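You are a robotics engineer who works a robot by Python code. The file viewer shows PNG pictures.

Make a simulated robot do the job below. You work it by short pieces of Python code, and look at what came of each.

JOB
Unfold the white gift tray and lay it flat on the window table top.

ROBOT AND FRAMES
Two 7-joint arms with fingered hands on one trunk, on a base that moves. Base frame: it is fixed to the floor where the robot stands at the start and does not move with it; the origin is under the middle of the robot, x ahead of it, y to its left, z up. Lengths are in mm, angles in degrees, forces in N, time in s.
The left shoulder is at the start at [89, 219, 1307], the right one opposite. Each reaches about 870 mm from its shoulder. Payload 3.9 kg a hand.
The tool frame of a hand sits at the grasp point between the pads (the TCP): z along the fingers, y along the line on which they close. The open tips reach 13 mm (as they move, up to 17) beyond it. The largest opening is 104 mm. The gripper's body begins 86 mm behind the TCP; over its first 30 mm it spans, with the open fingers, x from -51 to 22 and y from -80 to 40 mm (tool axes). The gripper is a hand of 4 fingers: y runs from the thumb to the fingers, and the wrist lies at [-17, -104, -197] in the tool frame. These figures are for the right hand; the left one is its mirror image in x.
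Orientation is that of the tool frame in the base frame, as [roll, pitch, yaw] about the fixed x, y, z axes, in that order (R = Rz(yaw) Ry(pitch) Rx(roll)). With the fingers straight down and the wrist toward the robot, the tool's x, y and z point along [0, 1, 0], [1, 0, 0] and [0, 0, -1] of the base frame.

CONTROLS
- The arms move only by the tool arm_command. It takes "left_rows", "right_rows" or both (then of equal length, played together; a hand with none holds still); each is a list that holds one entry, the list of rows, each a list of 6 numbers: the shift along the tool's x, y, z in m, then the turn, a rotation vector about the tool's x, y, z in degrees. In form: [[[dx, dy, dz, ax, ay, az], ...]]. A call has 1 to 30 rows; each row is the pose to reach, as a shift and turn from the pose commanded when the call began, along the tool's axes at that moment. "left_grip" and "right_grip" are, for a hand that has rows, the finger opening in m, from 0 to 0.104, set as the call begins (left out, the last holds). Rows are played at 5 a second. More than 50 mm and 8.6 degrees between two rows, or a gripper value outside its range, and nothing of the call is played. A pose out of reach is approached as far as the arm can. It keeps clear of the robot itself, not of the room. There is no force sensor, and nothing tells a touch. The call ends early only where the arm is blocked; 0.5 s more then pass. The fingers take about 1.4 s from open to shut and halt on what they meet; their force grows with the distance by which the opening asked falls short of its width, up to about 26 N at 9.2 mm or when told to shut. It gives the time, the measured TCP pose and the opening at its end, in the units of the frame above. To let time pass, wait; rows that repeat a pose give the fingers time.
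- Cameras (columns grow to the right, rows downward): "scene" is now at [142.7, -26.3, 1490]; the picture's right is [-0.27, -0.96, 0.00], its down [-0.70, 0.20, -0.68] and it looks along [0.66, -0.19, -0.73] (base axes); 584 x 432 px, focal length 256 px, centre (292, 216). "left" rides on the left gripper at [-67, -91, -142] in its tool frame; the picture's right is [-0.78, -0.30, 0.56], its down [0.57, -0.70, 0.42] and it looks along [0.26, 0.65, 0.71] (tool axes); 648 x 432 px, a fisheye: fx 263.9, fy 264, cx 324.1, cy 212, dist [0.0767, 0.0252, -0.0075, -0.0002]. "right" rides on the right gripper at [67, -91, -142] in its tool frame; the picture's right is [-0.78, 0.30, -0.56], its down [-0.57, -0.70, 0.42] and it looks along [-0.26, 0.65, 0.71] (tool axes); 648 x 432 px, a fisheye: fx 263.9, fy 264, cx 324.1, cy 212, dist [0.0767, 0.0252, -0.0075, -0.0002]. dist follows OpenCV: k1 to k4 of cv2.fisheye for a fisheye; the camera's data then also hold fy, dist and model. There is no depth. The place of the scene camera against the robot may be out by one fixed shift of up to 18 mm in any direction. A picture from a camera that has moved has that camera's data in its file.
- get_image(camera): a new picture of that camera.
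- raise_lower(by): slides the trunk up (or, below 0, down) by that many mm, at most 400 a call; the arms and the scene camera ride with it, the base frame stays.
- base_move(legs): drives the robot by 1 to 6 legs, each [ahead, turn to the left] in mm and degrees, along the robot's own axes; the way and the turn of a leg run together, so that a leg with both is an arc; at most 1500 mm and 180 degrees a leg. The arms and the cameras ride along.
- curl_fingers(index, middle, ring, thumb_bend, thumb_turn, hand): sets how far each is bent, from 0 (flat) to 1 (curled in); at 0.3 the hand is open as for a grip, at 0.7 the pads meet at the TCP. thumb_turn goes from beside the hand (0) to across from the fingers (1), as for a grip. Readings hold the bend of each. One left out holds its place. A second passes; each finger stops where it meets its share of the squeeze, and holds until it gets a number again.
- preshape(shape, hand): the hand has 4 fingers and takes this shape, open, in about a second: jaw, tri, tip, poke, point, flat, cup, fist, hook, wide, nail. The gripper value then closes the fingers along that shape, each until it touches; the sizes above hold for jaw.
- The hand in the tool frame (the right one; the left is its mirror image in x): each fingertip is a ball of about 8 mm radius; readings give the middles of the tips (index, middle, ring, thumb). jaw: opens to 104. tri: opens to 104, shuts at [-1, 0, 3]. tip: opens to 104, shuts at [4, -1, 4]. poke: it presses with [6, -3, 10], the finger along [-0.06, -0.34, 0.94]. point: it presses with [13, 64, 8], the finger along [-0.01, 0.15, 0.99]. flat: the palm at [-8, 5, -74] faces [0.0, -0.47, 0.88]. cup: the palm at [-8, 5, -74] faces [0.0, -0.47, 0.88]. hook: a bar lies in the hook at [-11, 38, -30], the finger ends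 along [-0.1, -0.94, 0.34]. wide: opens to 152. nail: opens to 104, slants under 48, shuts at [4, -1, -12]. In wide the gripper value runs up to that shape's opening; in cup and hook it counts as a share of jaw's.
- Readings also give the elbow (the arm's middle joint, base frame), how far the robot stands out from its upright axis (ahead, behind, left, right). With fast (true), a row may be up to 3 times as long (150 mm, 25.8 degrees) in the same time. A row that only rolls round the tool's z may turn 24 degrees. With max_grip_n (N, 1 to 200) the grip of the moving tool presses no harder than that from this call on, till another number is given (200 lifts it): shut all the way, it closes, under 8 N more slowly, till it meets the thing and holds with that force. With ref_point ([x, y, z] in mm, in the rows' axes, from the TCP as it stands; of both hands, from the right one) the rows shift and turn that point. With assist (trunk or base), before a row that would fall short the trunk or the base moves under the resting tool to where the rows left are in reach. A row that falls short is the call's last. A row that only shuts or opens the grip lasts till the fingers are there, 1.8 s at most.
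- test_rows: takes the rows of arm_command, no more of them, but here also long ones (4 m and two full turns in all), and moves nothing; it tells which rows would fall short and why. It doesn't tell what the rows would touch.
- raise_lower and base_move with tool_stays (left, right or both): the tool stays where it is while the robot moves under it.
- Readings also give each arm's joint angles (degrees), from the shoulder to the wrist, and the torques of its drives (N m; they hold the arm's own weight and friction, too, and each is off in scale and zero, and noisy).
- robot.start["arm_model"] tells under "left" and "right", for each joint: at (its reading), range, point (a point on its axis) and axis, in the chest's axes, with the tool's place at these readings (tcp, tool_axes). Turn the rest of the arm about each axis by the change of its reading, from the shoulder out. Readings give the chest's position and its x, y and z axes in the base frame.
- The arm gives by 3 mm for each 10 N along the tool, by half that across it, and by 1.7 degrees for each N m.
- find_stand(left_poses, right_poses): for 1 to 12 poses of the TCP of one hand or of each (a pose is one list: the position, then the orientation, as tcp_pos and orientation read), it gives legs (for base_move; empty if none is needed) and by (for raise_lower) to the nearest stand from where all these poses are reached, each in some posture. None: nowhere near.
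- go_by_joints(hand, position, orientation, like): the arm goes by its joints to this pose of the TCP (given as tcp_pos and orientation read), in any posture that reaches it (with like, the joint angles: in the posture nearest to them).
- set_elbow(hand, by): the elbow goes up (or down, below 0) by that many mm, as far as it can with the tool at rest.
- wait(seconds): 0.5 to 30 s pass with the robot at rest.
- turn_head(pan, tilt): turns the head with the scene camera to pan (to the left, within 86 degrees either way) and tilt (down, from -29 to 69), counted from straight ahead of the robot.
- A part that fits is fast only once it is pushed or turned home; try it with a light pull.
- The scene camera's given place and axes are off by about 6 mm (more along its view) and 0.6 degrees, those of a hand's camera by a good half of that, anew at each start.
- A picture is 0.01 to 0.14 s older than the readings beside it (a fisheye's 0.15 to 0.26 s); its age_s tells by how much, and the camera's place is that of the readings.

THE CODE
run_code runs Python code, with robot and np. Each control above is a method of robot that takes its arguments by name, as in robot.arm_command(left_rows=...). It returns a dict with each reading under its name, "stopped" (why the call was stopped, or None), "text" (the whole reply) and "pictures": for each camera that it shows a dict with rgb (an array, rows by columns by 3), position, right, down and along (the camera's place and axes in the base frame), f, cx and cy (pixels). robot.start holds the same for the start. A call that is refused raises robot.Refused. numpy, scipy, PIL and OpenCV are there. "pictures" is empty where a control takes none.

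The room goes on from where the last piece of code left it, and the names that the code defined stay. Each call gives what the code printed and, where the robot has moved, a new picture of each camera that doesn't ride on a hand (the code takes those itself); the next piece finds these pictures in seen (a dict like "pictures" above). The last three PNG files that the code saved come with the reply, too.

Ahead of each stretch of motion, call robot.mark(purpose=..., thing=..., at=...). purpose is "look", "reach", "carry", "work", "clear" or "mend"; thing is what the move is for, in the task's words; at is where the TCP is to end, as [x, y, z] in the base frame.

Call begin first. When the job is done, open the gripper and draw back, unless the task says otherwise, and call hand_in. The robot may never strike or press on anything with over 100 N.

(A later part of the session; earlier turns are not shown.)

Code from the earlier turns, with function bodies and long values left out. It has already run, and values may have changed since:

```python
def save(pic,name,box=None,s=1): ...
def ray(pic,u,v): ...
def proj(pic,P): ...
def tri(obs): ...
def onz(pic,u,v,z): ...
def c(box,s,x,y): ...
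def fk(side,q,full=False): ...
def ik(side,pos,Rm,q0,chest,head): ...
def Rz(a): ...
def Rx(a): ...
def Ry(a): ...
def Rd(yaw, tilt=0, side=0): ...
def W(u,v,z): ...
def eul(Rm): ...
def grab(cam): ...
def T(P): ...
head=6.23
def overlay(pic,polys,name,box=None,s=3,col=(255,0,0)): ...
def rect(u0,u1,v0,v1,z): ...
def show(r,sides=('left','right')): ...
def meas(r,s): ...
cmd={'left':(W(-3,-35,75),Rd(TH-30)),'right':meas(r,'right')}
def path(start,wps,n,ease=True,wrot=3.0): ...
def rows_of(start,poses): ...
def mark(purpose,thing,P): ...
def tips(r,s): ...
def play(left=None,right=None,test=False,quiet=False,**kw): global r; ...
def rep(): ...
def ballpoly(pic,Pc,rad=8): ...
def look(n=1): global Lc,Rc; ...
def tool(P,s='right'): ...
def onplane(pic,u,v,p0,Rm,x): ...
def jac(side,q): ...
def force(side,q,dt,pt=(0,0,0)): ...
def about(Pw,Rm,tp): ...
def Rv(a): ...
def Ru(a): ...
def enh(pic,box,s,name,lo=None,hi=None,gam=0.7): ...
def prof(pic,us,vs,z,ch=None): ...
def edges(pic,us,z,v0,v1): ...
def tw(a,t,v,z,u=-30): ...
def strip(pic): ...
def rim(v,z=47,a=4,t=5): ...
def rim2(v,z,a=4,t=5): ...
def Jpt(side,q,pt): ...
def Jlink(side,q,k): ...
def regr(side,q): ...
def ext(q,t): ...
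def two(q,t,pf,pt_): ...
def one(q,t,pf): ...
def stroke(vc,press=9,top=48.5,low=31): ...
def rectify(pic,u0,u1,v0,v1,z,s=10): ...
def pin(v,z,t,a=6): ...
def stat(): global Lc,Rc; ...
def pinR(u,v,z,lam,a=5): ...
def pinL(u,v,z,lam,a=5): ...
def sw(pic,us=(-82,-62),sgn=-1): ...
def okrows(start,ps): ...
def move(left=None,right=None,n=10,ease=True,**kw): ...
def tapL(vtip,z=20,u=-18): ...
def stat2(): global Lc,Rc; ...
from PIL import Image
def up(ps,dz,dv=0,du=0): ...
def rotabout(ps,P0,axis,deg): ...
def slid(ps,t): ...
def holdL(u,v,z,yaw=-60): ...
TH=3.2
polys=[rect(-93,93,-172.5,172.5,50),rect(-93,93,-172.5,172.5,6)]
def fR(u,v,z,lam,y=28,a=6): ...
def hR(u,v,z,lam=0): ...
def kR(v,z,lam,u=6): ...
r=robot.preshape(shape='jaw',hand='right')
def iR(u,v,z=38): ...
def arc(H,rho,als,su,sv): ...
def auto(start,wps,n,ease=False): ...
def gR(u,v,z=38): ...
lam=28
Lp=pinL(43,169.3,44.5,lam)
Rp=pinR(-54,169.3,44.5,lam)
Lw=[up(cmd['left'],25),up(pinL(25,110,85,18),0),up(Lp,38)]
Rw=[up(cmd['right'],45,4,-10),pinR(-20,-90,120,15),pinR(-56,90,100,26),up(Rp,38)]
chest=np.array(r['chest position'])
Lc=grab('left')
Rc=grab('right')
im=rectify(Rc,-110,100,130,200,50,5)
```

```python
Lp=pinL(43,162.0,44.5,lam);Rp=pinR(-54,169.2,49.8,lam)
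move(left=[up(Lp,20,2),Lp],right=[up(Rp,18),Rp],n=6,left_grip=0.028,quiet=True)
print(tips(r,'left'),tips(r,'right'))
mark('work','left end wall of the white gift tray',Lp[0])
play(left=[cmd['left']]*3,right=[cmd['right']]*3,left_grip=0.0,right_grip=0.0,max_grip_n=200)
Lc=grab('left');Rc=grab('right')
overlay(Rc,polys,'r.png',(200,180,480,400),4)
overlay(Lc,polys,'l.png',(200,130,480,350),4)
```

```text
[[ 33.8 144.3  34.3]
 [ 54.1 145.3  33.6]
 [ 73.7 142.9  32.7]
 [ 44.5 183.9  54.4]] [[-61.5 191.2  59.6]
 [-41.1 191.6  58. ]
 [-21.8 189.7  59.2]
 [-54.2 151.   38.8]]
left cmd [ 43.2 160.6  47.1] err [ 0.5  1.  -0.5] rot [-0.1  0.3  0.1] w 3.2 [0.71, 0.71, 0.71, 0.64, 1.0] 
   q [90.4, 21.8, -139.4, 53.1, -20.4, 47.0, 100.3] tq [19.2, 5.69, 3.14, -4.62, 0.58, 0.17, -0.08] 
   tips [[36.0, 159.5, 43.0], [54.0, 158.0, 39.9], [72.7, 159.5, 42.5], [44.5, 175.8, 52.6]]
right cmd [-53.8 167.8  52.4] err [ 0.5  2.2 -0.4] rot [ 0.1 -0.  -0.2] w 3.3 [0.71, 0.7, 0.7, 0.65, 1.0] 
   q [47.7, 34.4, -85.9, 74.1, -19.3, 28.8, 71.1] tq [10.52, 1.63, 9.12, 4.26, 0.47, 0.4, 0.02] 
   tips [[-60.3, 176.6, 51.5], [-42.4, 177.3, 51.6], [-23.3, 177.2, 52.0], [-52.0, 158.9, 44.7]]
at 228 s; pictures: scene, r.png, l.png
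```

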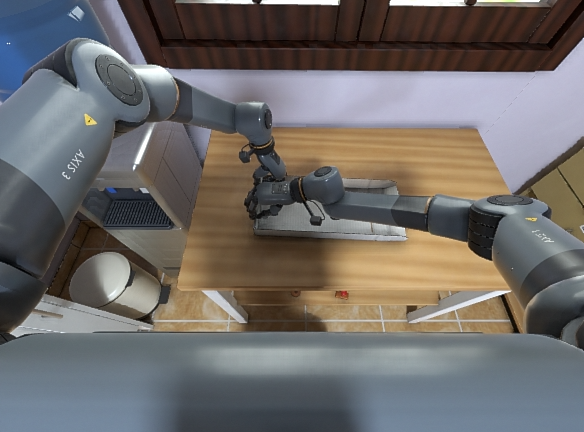

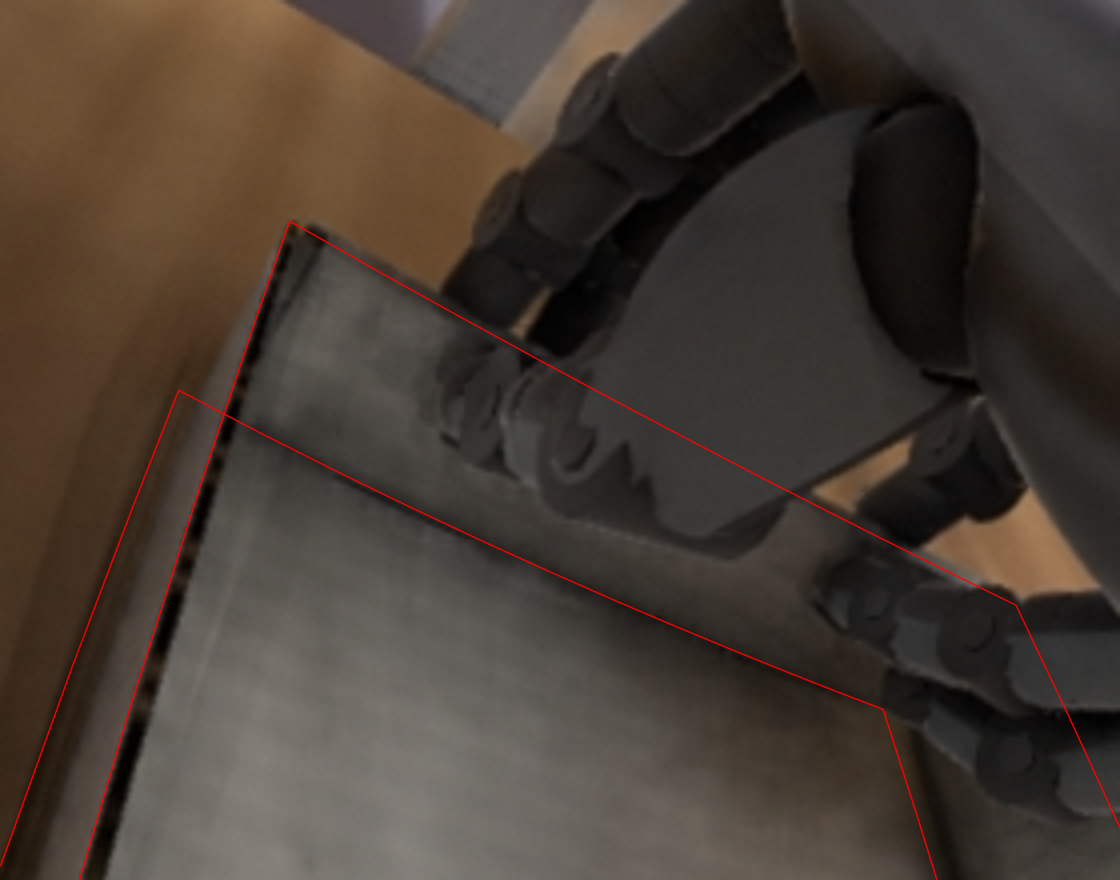

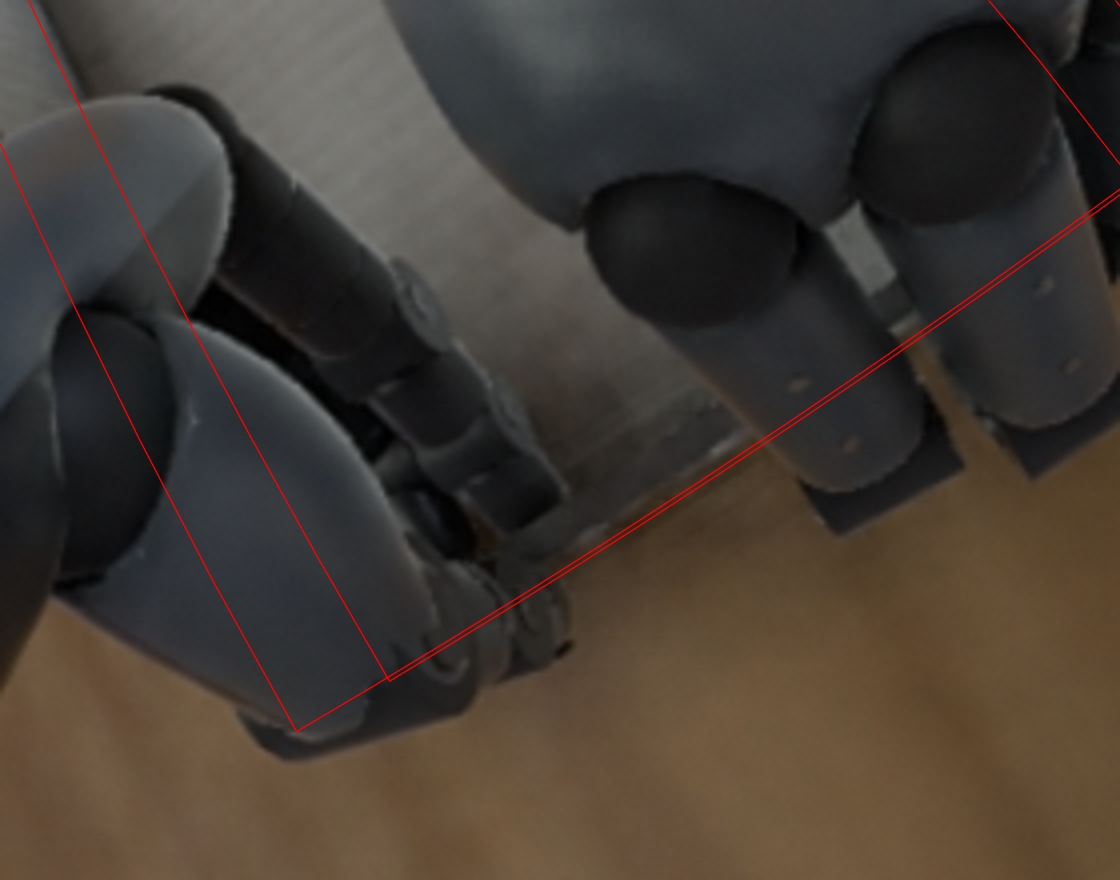

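```python
ax=Rz(TH)@np.array([1,0,0]);P0=W(0,167.5,48)
L0,R0=cmd['left'],cmd['right']
angs=-np.linspace(3,24,8)
mark('work','inner wall of the left end',rotabout(L0,P0,ax,-24)[0])
play(left=[rotabout(L0,P0,ax,a) for a in angs],right=[rotabout(R0,P0,ax,a) for a in angs])
Lc=grab('left');Rc=grab('right')
overlay(Rc,polys,'r.png',(200,180,480,400),4)
overlay(Lc,polys,'l.png',(200,130,480,350),4)
```

```text
left cmd [ 43.2 160.8  50. ] err [ 0.5  1.3 -0. ] rot [-0.   0.   0.3] w 1.9 [0.71, 0.71, 0.71, 0.65, 1.0] 
   q [74.7, 36.9, -115.5, 54.9, -20.6, 48.9, 81.1] tq [18.16, 4.82, 5.37, -2.37, 0.89, 0.07, -0.13] 
   tips [[36.0, 158.7, 47.5], [54.6, 157.7, 46.1], [72.7, 158.7, 47.3], [44.6, 175.0, 49.1]]
right cmd [-53.8 169.6  51.9] err [0.6 0.1 1.7] rot [-0.1  0.   0. ] w 1.7 [0.71, 0.71, 0.71, 0.66, 1.0] 
   q [76.4, 29.5, -113.1, 76.3, -24.3, 19.0, 102.4] tq [11.75, 3.15, 9.97, 0.3, 0.62, 0.04, 0.07] 
   tips [[-60.5, 174.3, 51.5], [-42.3, 174.4, 50.1], [-22.7, 174.9, 51.9], [-52.2, 157.9, 51.7]]
at 231 s; pictures: scene, r.png, l.png
```

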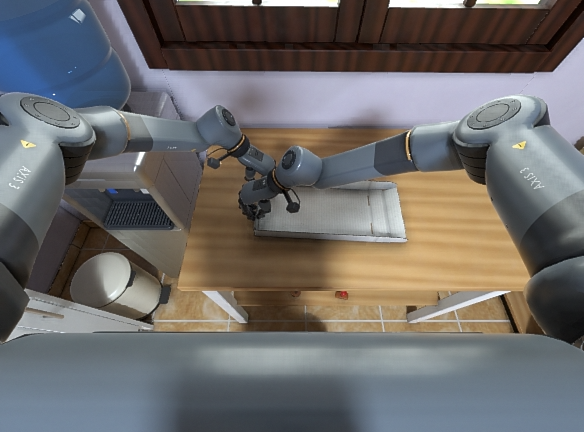

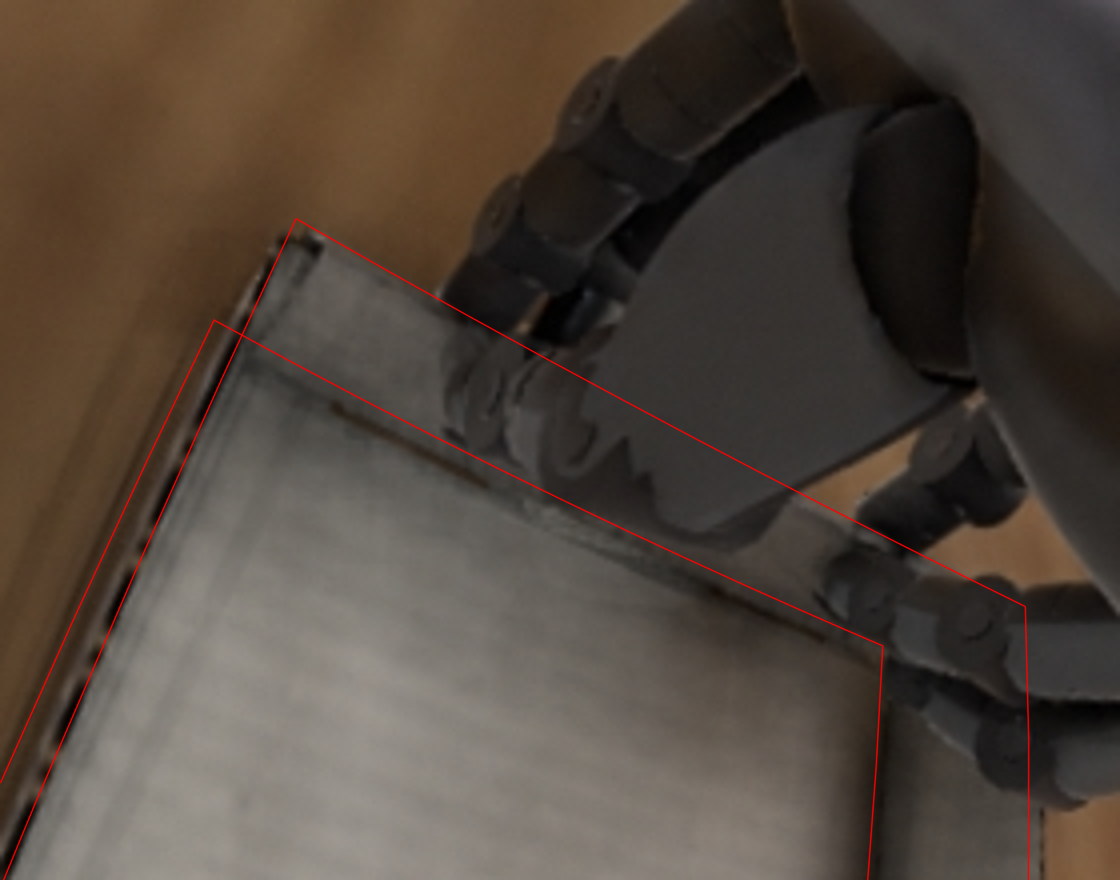

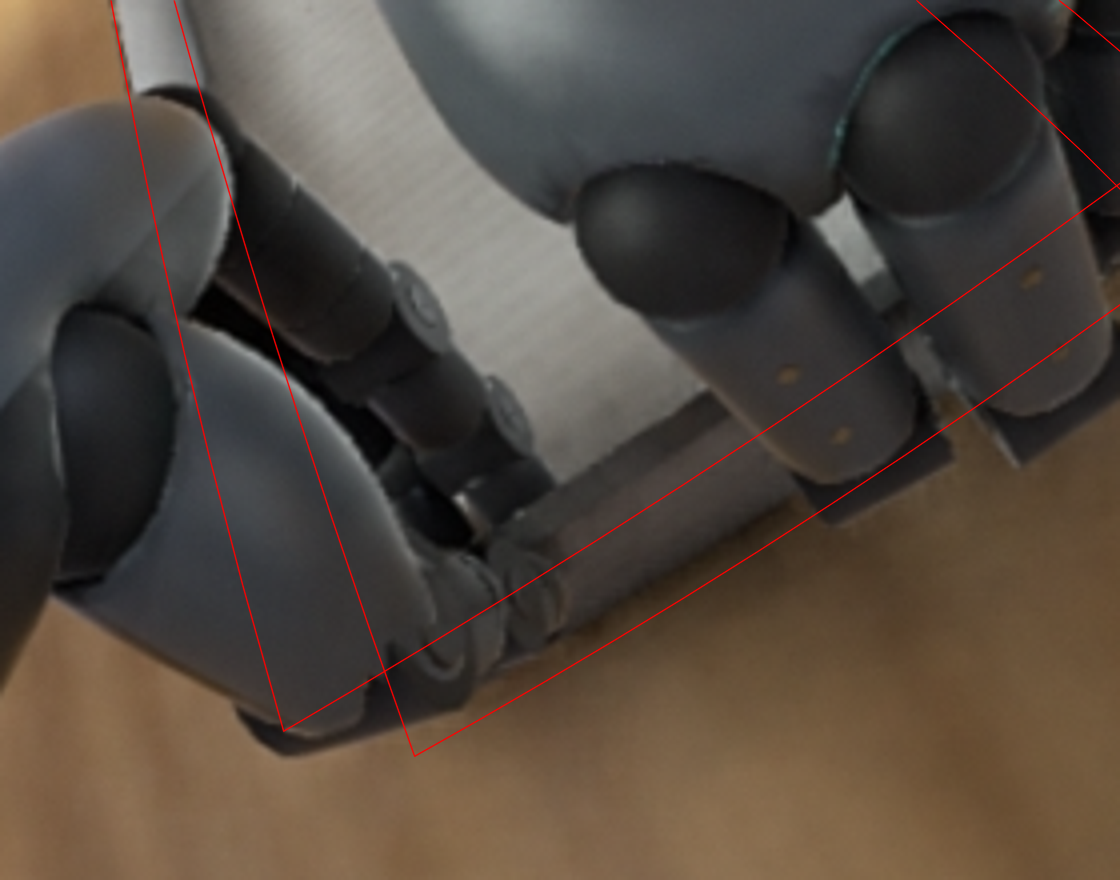

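```python
Pw=W(0,168.7,0);C=Pw-Rz(TH)@np.array([0,172.5,0])
def TB(a,b,z=0): return np.array([521,92,812.])+Rz(6.3)@np.array([a,b,z])
Cn=TB(190,-455);THn=6.3;print(C,Cn)
n=8;ts=np.arange(1,n+1)/n;ts=0.35*ts+0.65*ts*ts*(3-2*ts)
Lr=[slid(cmd['left'],t) for t in ts];Rr=[slid(cmd['right'],t) for t in ts]
mark('carry','white gift tray',Lr[-1][0])
play(left=Lr,right=Rr,quiet=True)
C=Cn.copy();TH=THn
def holdR(u,v,z,yaw=60): return (W(u,v,z),Rd(TH+yaw,1)@Ry(4))
H=holdR(0,-5,15.5)
wps=[up(cmd['right'],22,-2),holdR(-25,90,78,75),up(H,30),H]
rows=[cmd['right']]+auto(cmd['right'],wps,13,True)
mark('reach','floor of the white gift tray',H[0])
play(right=rows,right_grip=0.07)
polys=[rect(-93,93,-169,172.5,52),rect(-93,93,-169,172.5,8)]
Lc=grab('left');Rc=grab('right')
overlay(Rc,polys,'r.png',None,2)
overlay(Lc,polys,'l.png',(188,110,528,350),3.5)
```

```text
[ 785.1 -252.6  812. ] [ 759.8 -339.4  812. ]
left cmd [ 43.2 164.6  50. ] err [-1.2  1.9 -0. ] rot [-0.   0.1  0. ] w 1.8 [0.71, 0.71, 0.72, 0.65, 1.0] 
   q [78.3, 33.7, -116.7, 66.3, -23.6, 36.5, 93.2] tq [16.22, 5.02, 5.09, -0.36, 0.41, 0.53, -0.15] 
   tips [[35.2, 162.3, 46.2], [52.9, 162.0, 46.1], [71.5, 164.7, 48.5], [42.4, 178.8, 48.8]]
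right cmd [ 0.  -5.  15.5] err [0.2 0.8 6.3] rot [-0.  -0.2  0.2] w 67.5 [0.44, 0.45, 0.43, 0.44, 0.99] 
   q [59.1, 66.1, -106.7, 91.9, -24.6, 13.1, 93.2] tq [5.77, 5.56, 3.37, -0.5, -0.18, -0.47, -0.23] 
   tips [[10.5, 38.2, 19.3], [30.0, 26.0, 19.5], [49.5, 15.0, 20.9], [-22.1, -43.7, 19.4]]
at 238 s; pictures: scene, r.png, l.png
```

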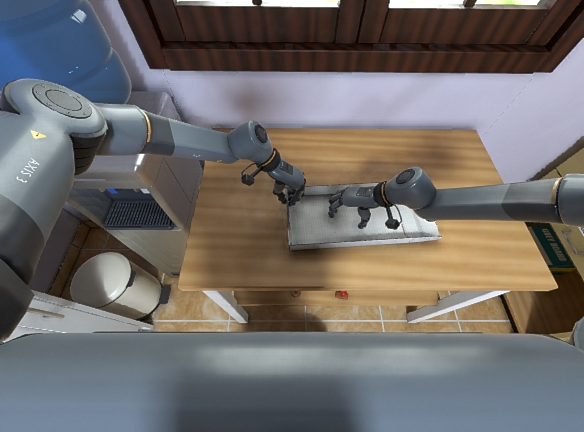

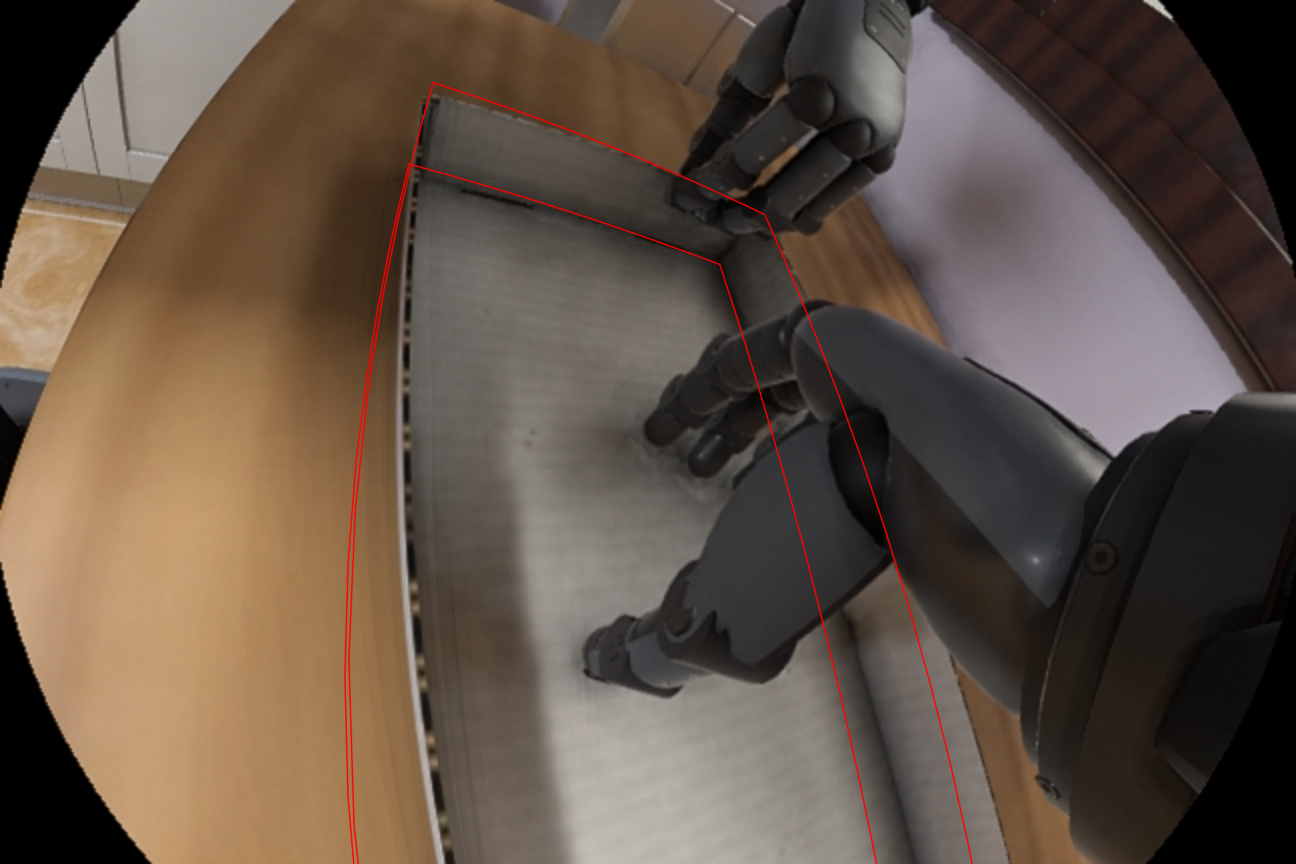

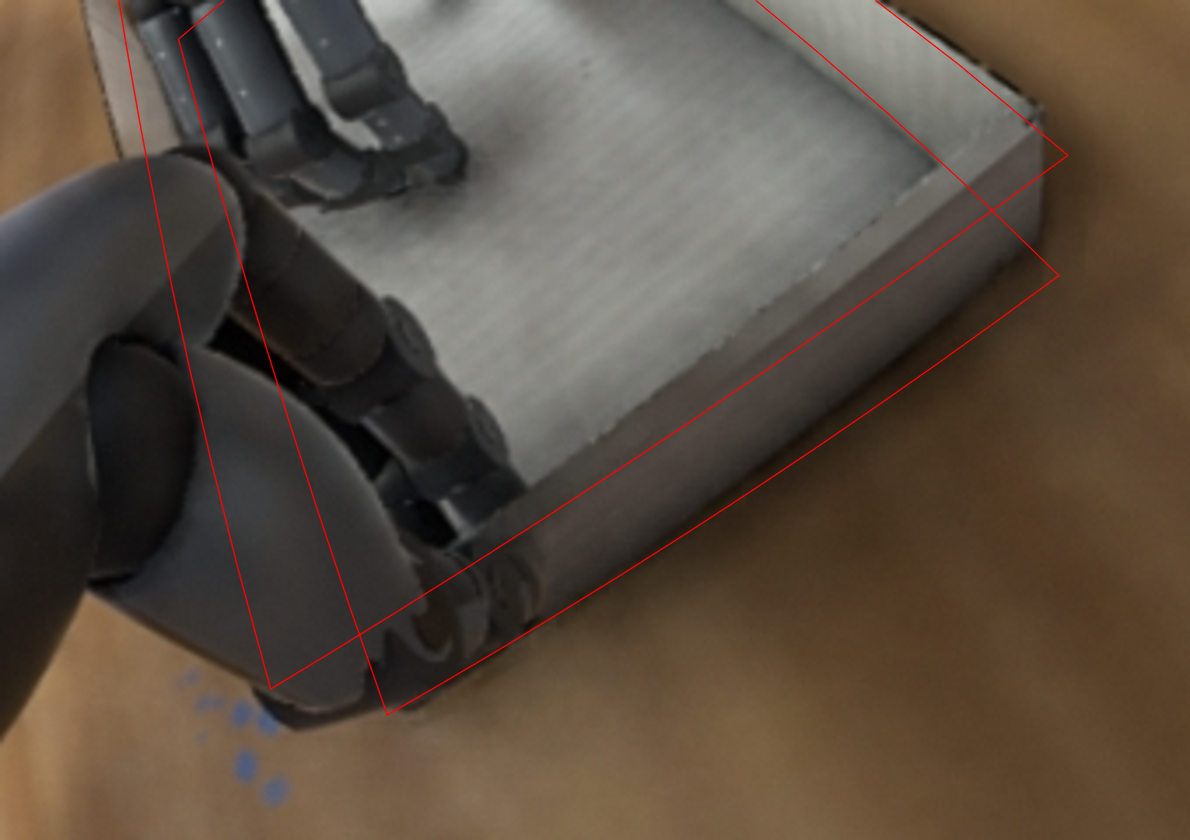

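```python
bL=(188,110)
p,e=tri([(Lc,*c(bL,3.5,1020,122)),(Rc,*c((0,0),2,440,98))]);print('inner top near',T(p),e)
for z in (862,864): 
    print('L outer top',T(onz(Lc,*c(bL,3.5,1043,122),z)),T(onz(Lc,*c(bL,3.5,620,470),z)),'inner',T(onz(Lc,*c(bL,3.5,595,440),z+3)))
    print('R near rim',[T(onz(Rc,*c((0,0),2,x,y),z)) for x,y in [(426,100),(406,400),(444,860)]],'far rim',[T(onz(Rc,*c((0,0),2,x,y),z)) for x,y in [(795,275),(1006,860)]])
print('foot',T(onz(Lc,*c(bL,3.5,1040,243),820)),T(onz(Lc,*c(bL,3.5,560,608),820)))
print('slots',[T(onz(Rc,*c((0,0),2,x,y),822)) for x,y in [(462,190),(533,206)]])
```

```text
inner top near [-89.8 161.3  52.5] [1.6 1.6]
L outer top [-96.  162.8  50. ] [  8.2 171.8  50. ] inner [  9.  165.3  53. ]
R near rim [array([-93.6, 159.3,  50. ]), array([-83.3,  16.3,  50. ]), array([-76.7, -84.7,  50. ])] far rim [array([100.4, 128.3,  50. ]), array([ 122.4, -157. ,   50. ])]
L outer top [-94.9 163.9  52. ] [  7.9 172.9  52. ] inner [  8.7 166.4  55. ]
R near rim [array([-93.6, 155.6,  52. ]), array([-83.5,  15. ,  52. ]), array([-77.1, -84.2,  52. ])] far rim [array([ 97. , 125.1,  52. ]), array([ 118.7, -155.2,   52. ])]
foot [-95.4 163.6   8. ] [ 41.7 171.7   8. ]
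slots [array([-66. , 160.5,  10. ]), array([-29.7, 164.4,  10. ])]
at 238 s; pictures: none, as the robot has not moved
```

```python
Pw=W(-1,170,0);TH=10.5;C=Pw-Rz(TH)@np.array([0,172.5,0]);print(C,tips(r,'left'))
polys=[rect(-93,93,-169,172.5,52),rect(-93,93,-169,172.5,8)]
def fL(u,v,z,lam,y=28,a=6): return about(W(u,v,z),Rv(a)@Ru(-lam)@Rd(TH-90),(11,y,4.3))
A=fL(12,156,56.5,8);B=fL(12,171,57.5,14);E=fL(12,184,57.5,20)
rows=[cmd['left'],cmd['left']]+auto(cmd['left'],[A],5,True)
rows+=path(A,[B,E],8,False)
mark('work','inner wall of the left end',E[0])
play(left=rows,left_grip=0.04)
Lc=grab('left');Rc=grab('right')
save(Rc,'r.png',(178,0,418,160),5)
overlay(Lc,polys,'l.png',(188,90,528,350),3.5)
```

```text
[ 771.6 -340.2  812. ] [[ 35.5 162.2  46.2]
 [ 53.2 160.6  46.1]
 [ 71.9 161.9  48.5]
 [ 43.9 178.1  48.8]]
left cmd [  0.5 211.8  53.1] err [0.1 4.  0.8] rot [-0.2 -0.2  0.3] w 38.2 [0.54, 0.62, 0.55, 0.54, 1.0] 
   q [52.2, 53.6, -94.0, 82.3, -14.5, 34.6, 68.7] tq [13.83, 5.18, 6.25, 2.19, 0.3, 0.13, -0.17] 
   tips [[-8.1, 187.4, 60.4], [12.0, 196.5, 57.5], [33.5, 188.9, 60.7], [-0.8, 241.1, 41.0]]
right cmd [-11.8  -2.1  15.5] err [-0.1  1.1  8.2] rot [ 0.2 -0.5 -0.3] w 68.4 [0.44, 0.43, 0.43, 0.43, 0.99] 
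   q [58.6, 66.5, -106.3, 92.3, -24.5, 12.5, 93.1] tq [6.28, 4.05, 2.81, -0.62, -0.11, -0.34, -0.09] 
   tips [[1.9, 40.4, 21.4], [20.3, 27.8, 20.4], [38.8, 14.2, 23.1], [-37.3, -36.7, 19.6]]
at 242 s; pictures: scene, r.png, l.png
```

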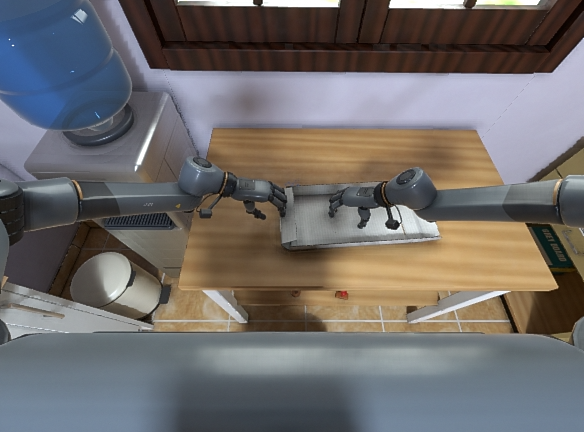

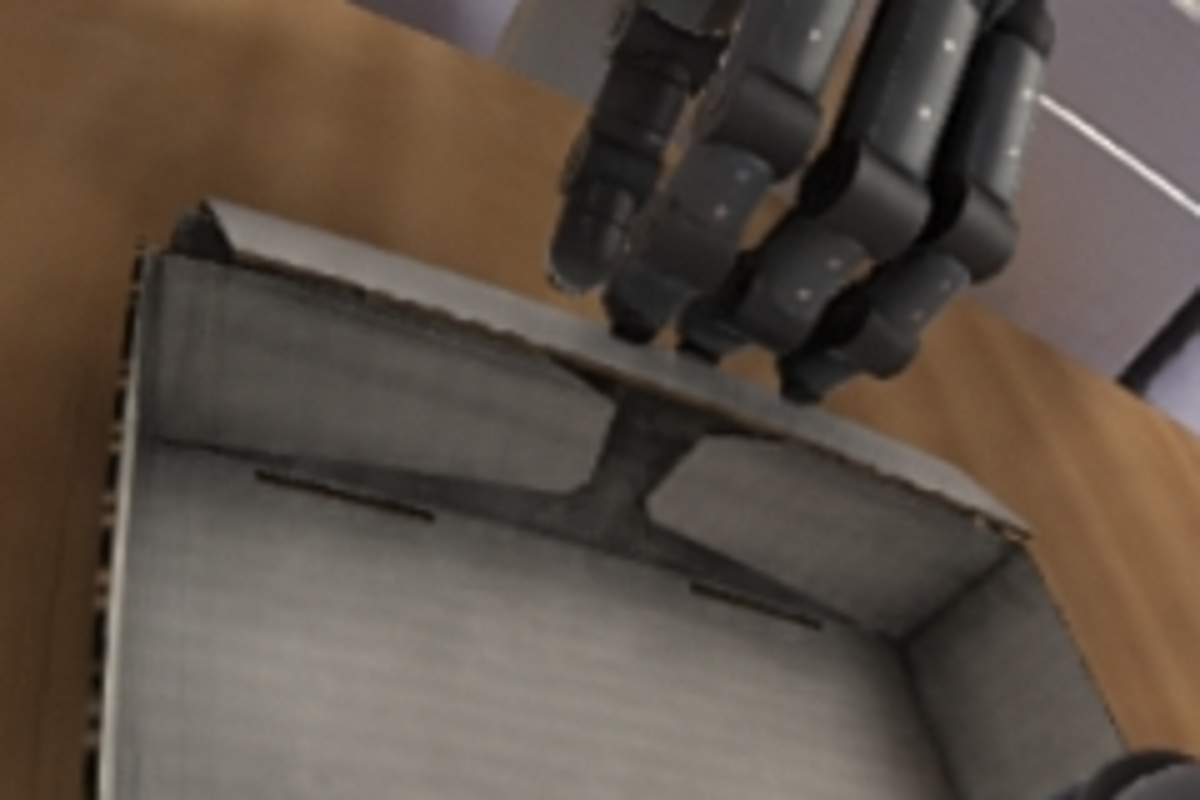

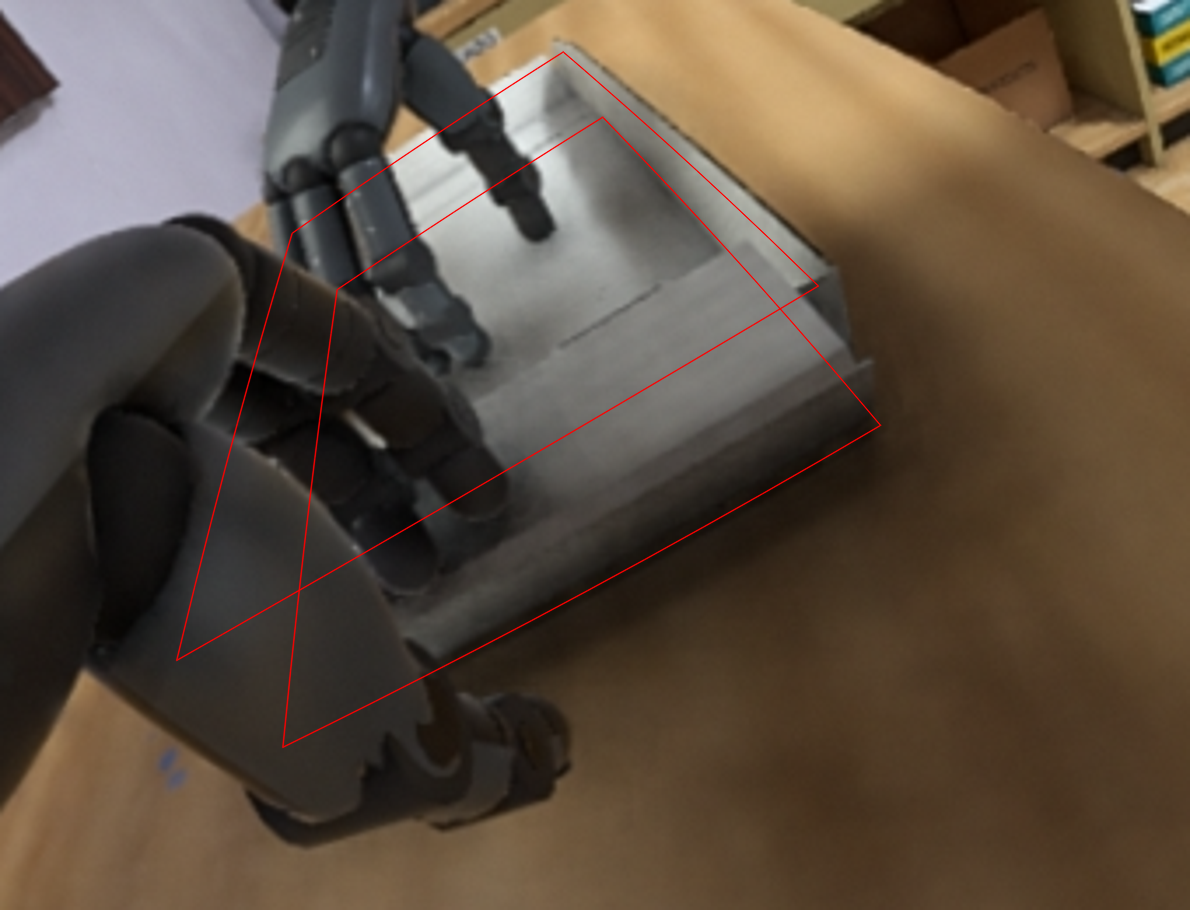

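```python
p,e=tri([(Lc,*c((188,90),3.5,745,240)),(Rc,*c((178,0),5,233,250))]);print('free',T(p),e)
p,e=tri([(Lc,*c((188,90),3.5,848,350)),(Rc,*c((178,0),5,210,200))]);print('c2',T(p),e)
P1=(W(-5,150,84),Ru(-8)@Rd(TH-90))
mark('reach','inner wall of the left end',P1[0])
move(left=[up(cmd['left'],20,-4),P1],n=5,quiet=True)
r=robot.preshape(shape='hook',hand='left');rep();print(r['left_fingertips'])
Lc=grab('left');Rc=grab('right')
save(Rc,'r.png',(178,0,468,220),4)
save(Lc,'l.png',None,2)
```

```text
free [-86.  153.5  61.1] [0.3 0.3]
c2 [-88.3 193.8  48.4] [0.6 0.6]
left cmd [ -5. 150.  84.] err [-0.2  0.8 -1.1] rot [-0.   0.2  0.3] w 40.0 [0.57, 0.5, 0.56, 0.78, 0.14] 
   q [72.5, 47.9, -108.9, 89.9, -24.3, 18.4, 89.7] tq [15.37, 4.63, 7.55, 1.11, 0.52, 0.1, -0.18] 
   tips [[-16.0, 117.8, 103.0], [7.2, 112.4, 95.6], [28.5, 120.2, 101.2], [-54.6, 108.9, 130.6]]
right cmd [-11.8  -2.1  15.5] err [-0.1  1.1  8.2] rot [-0.1 -0.4 -0.7] w 69.3 [0.44, 0.43, 0.43, 0.43, 0.99] 
   q [58.9, 66.4, -106.6, 92.3, -24.5, 12.4, 93.4] tq [6.12, 5.14, 3.23, -0.48, -0.07, -0.33, -0.19] 
   tips [[2.2, 40.3, 21.2], [21.9, 27.9, 19.8], [38.9, 13.8, 23.0], [-37.6, -36.5, 19.7]]
[[-11.1, 35.4, -15.3], [12.1, 39.9, -7.3], [33.4, 33.1, -13.9], [-49.8, 47.9, -41.3]]
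at 246 s; pictures: scene, r.png, l.png
```

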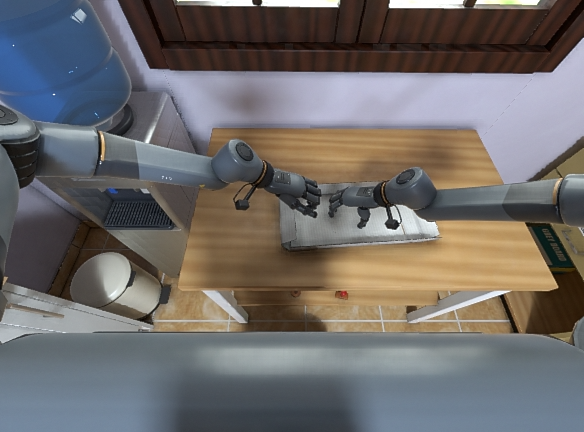

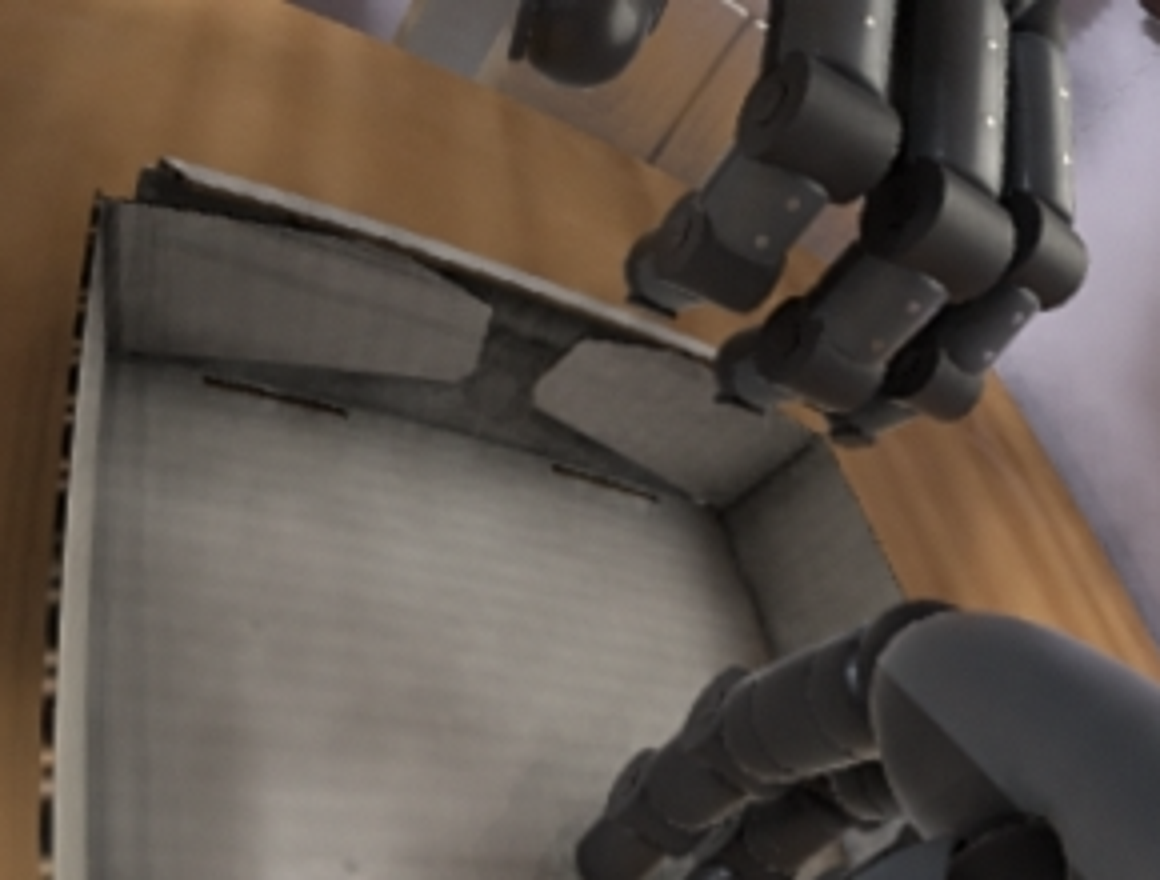

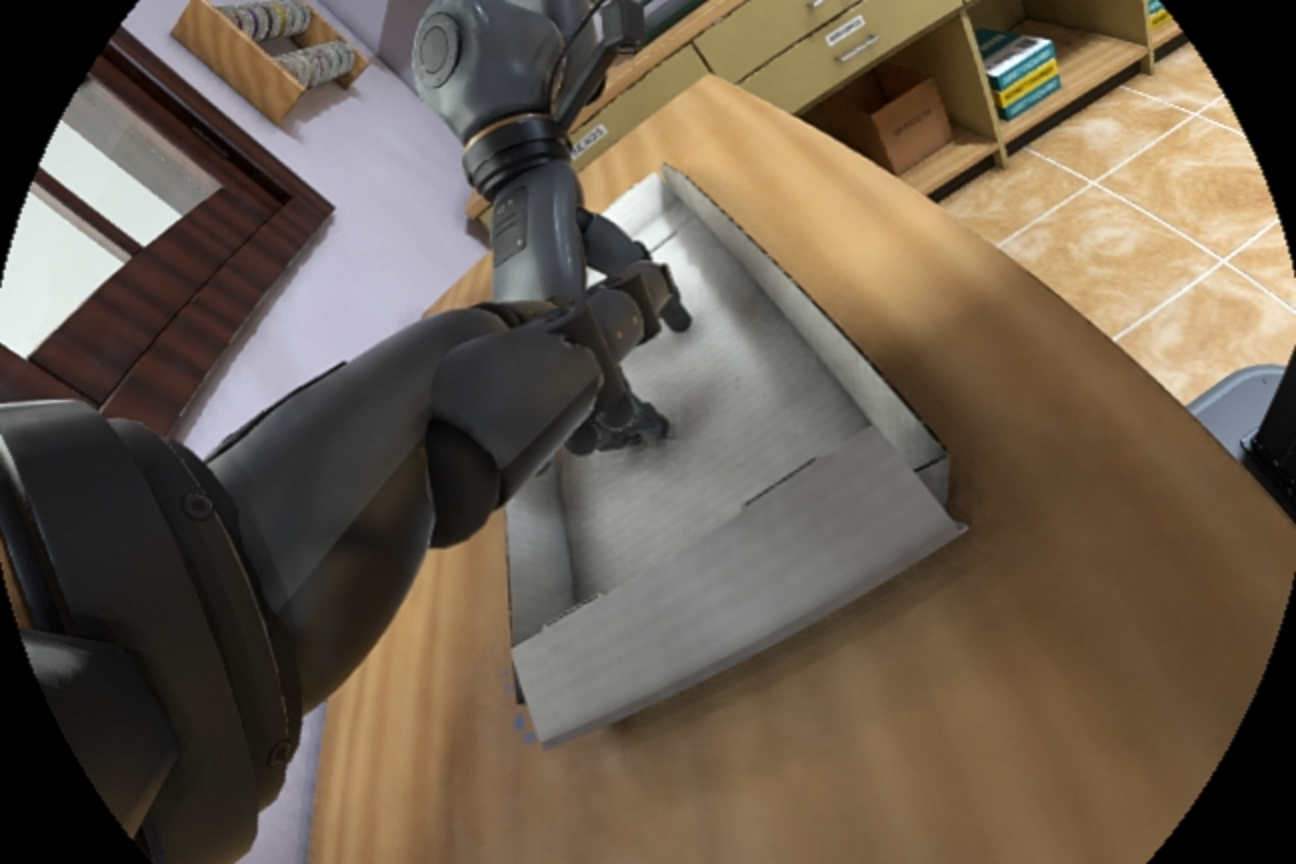

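```python
bR=(178,0)
for nm,l,rr in [('free near',(873,424),(183,176)),('free far',(512,651),(835,447)),('c2 near',(955,522),(165,158)),('ear root',(950,456),(98,198))]:
    p,e=tri([(Lc,*c((0,0),2,*l)),(Rc,*c(bR,4,*rr))]);print(nm,T(p),e)
def onv(pic,px,v):
    o,d=ray(pic,*px);o_=T(o);d_=Rz(-TH)@d;return o_+d_*(v-o_[1])/d_[1]
for v in (175,180,185): print(v,'ear tip top',onv(Rc,c(bR,4,492,305),v),onv(Rc,c(bR,4,405,252),v),'tip bottom',onv(Rc,c(bR,4,478,375),v))
```

```text
free near [-86.5 155.   66.4] [0.2 0.2]
free far [ 88.2 149.6  59.4] [0.9 0.9]
c2 near [-88.4 191.6  51.2] [1.4 1.4]
ear root [-100.7  170.6   48.8] [0.9 0.9]
175 ear tip top [ -6.1 175.   48.8] [-32.  175.   54.7] tip bottom [  0.6 175.   28.5]
180 ear tip top [ -3.7 180.   46.2] [-30.1 180.   52.1] tip bottom [  3.1 180.   25.3]
185 ear tip top [ -1.3 185.   43.5] [-28.3 185.   49.6] tip bottom [  5.7 185.   22.2]
at 246 s; pictures: none, as the robot has not moved
```

```python
def kL(v,z,lam,u=6): return about(W(u,v,z),Ru(-lam)@Rd(TH-90),(11.4,38.7,-8.7))
seg1=auto(cmd['left'],[kL(120,60,8),kL(136,42,8),kL(155,43,8),kL(158,58,8),kL(161,73,8)],10)
seg2=auto(seg1[-1],[kL(178,77,11),kL(203,67,16),kL(226,48,20),kL(241,29,22),kL(248,15,22)],14)
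mark('work','left end wall of the white gift tray',seg2[-1][0])
play(left=seg1+seg2)
P1=kL(205,100,12,-25)
mark('reach','near left ear of the white gift tray',P1[0])
move(left=[kL(246,45,22),P1],n=5,quiet=True)
r=robot.preshape(shape='jaw',hand='left')
Lc=grab('left');Rc=grab('right')
save(Rc,'r.png',(170,0,450,180),4.5)
overlay(Lc,polys,'l.png',None,2)
```

```text
left cmd [ -5.4 280.6  -7.6] err [ 2.2 -0.8  1.4] rot [-0.4 -0.2 -0.1] w 40.0 [0.59, 0.5, 0.57, 0.77, 0.14] 
   q [39.4, 54.1, -87.2, 74.4, -12.5, 40.5, 51.0] tq [9.63, 7.04, 3.96, 0.57, -0.15, -0.13, -0.22] 
   tips [[-13.3, 254.6, 21.7], [8.3, 246.0, 18.4], [29.2, 255.5, 20.4], [-54.0, 251.9, 50.0]]
right cmd [-11.8  -2.1  15.5] err [0.1 1.2 7.8] rot [-0.  -0.6 -0.3] w 67.6 [0.44, 0.43, 0.43, 0.44, 0.99] 
   q [59.1, 66.2, -106.8, 92.1, -24.5, 12.5, 93.5] tq [6.14, 5.07, 2.03, -0.49, -0.19, -0.18, -0.08] 
   tips [[2.1, 40.5, 20.9], [20.9, 28.6, 20.1], [39.0, 14.2, 22.7], [-37.1, -36.7, 19.2]]
at 254 s; pictures: scene, r.png, l.png
```

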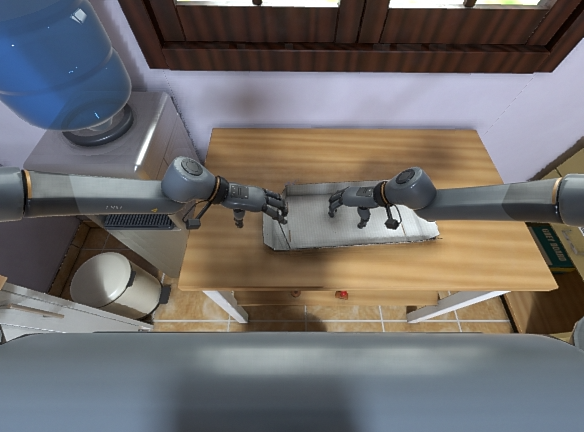

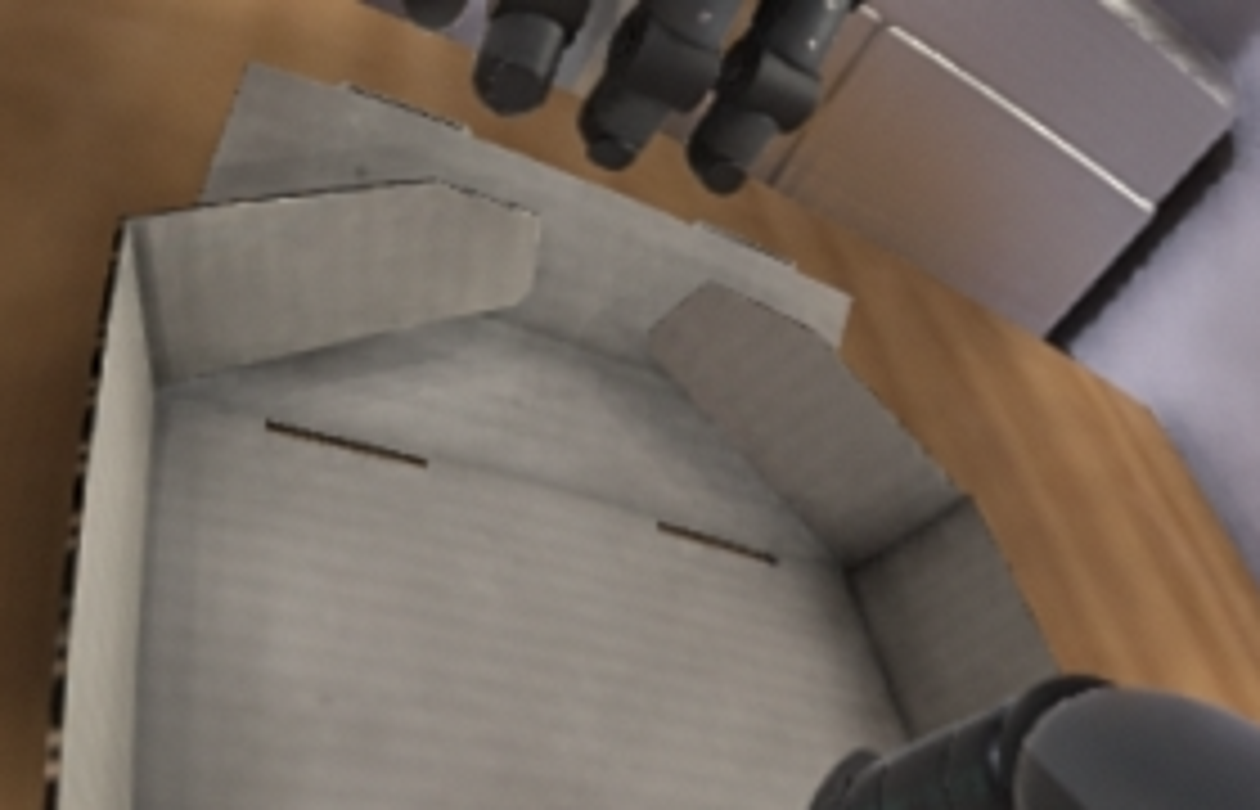

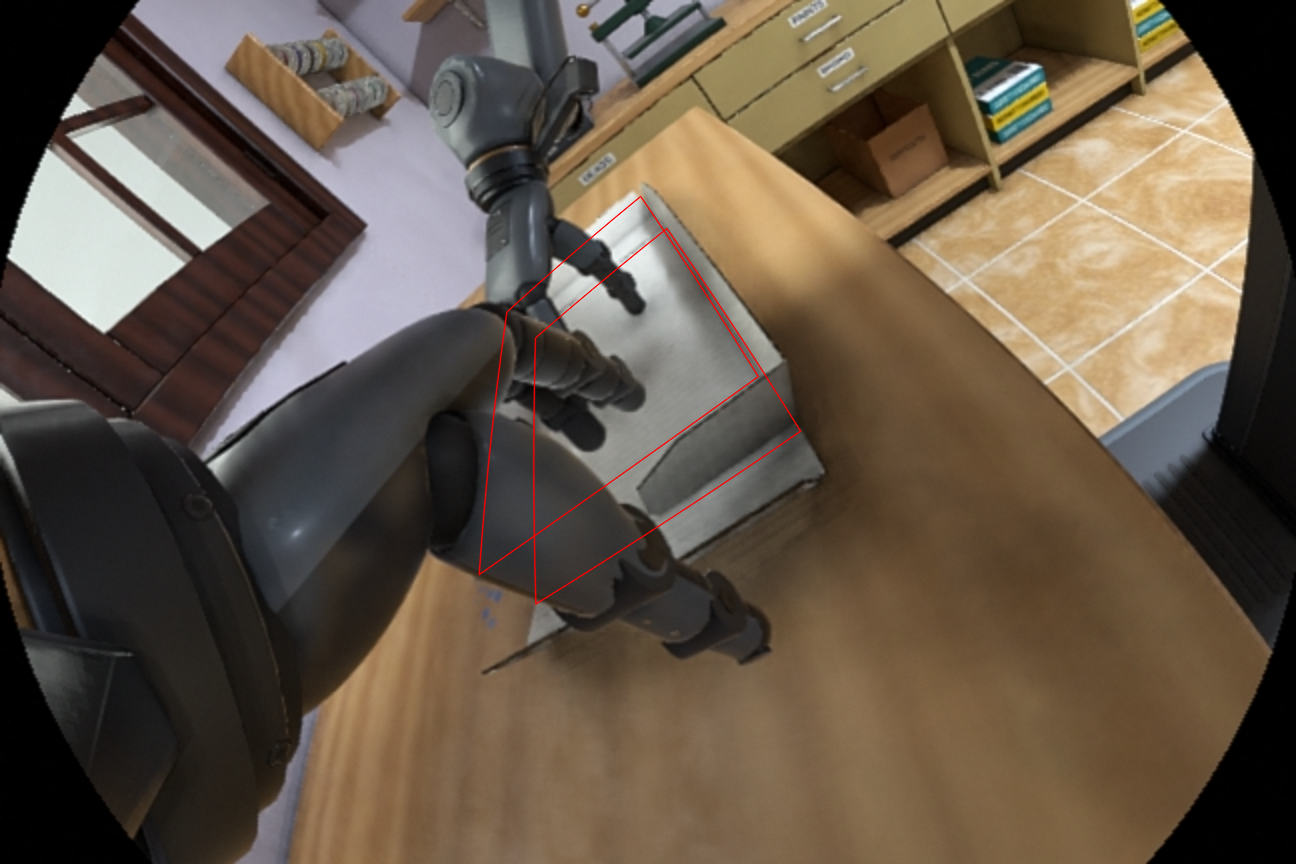

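```python
bR=(170,0)
for nm,l,rr in [('ear root top',(783,360),(122,218)),('ear tip top',(638,489),(540,213)),('flap near',(812,484),(250,64)),('flap far',(483,673),(852,298))]:
    p,e=tri([(Lc,*c((0,0),2,*l)),(Rc,*c(bR,4.5,*rr))]);print(nm,T(p),e)
print('floor corners',T(onz(Rc,*c(bR,4.5,157,386),822)),T(onz(Rc,*c(bR,4.5,846,568),822)),'slots',[T(onz(Rc,*c(bR,4.5,x,y),822)) for x,y in [(266,425),(428,463),(657,524),(777,561)]])
print('far root top',onv(Rc,c(bR,4.5,970,497),169))
print('near crease',T(onz(Rc,*c(bR,4.5,135,800),822)))
```

```text
ear root top [-105.4  169.2   48.4] [0.9 0.9]
ear tip top [-23.6 197.8  60.9] [1.8 1.8]
flap near [-87.1 241.5  54.2] [2.8 2.8]
flap far [ 83.8 238.1  55.5] [1.8 1.8]
floor corners [-89.4 174.3  10. ] [ 94.5 176.   10. ] slots [array([-66. , 169.3,  10. ]), array([-29.1, 169.6,  10. ]), array([ 31., 170.,  10.]), array([ 68.1, 169.4,  10. ])]
far root top [104.3 169.   49.4]
near crease [-89.2  69.   10. ]
at 254 s; pictures: none, as the robot has not moved
```

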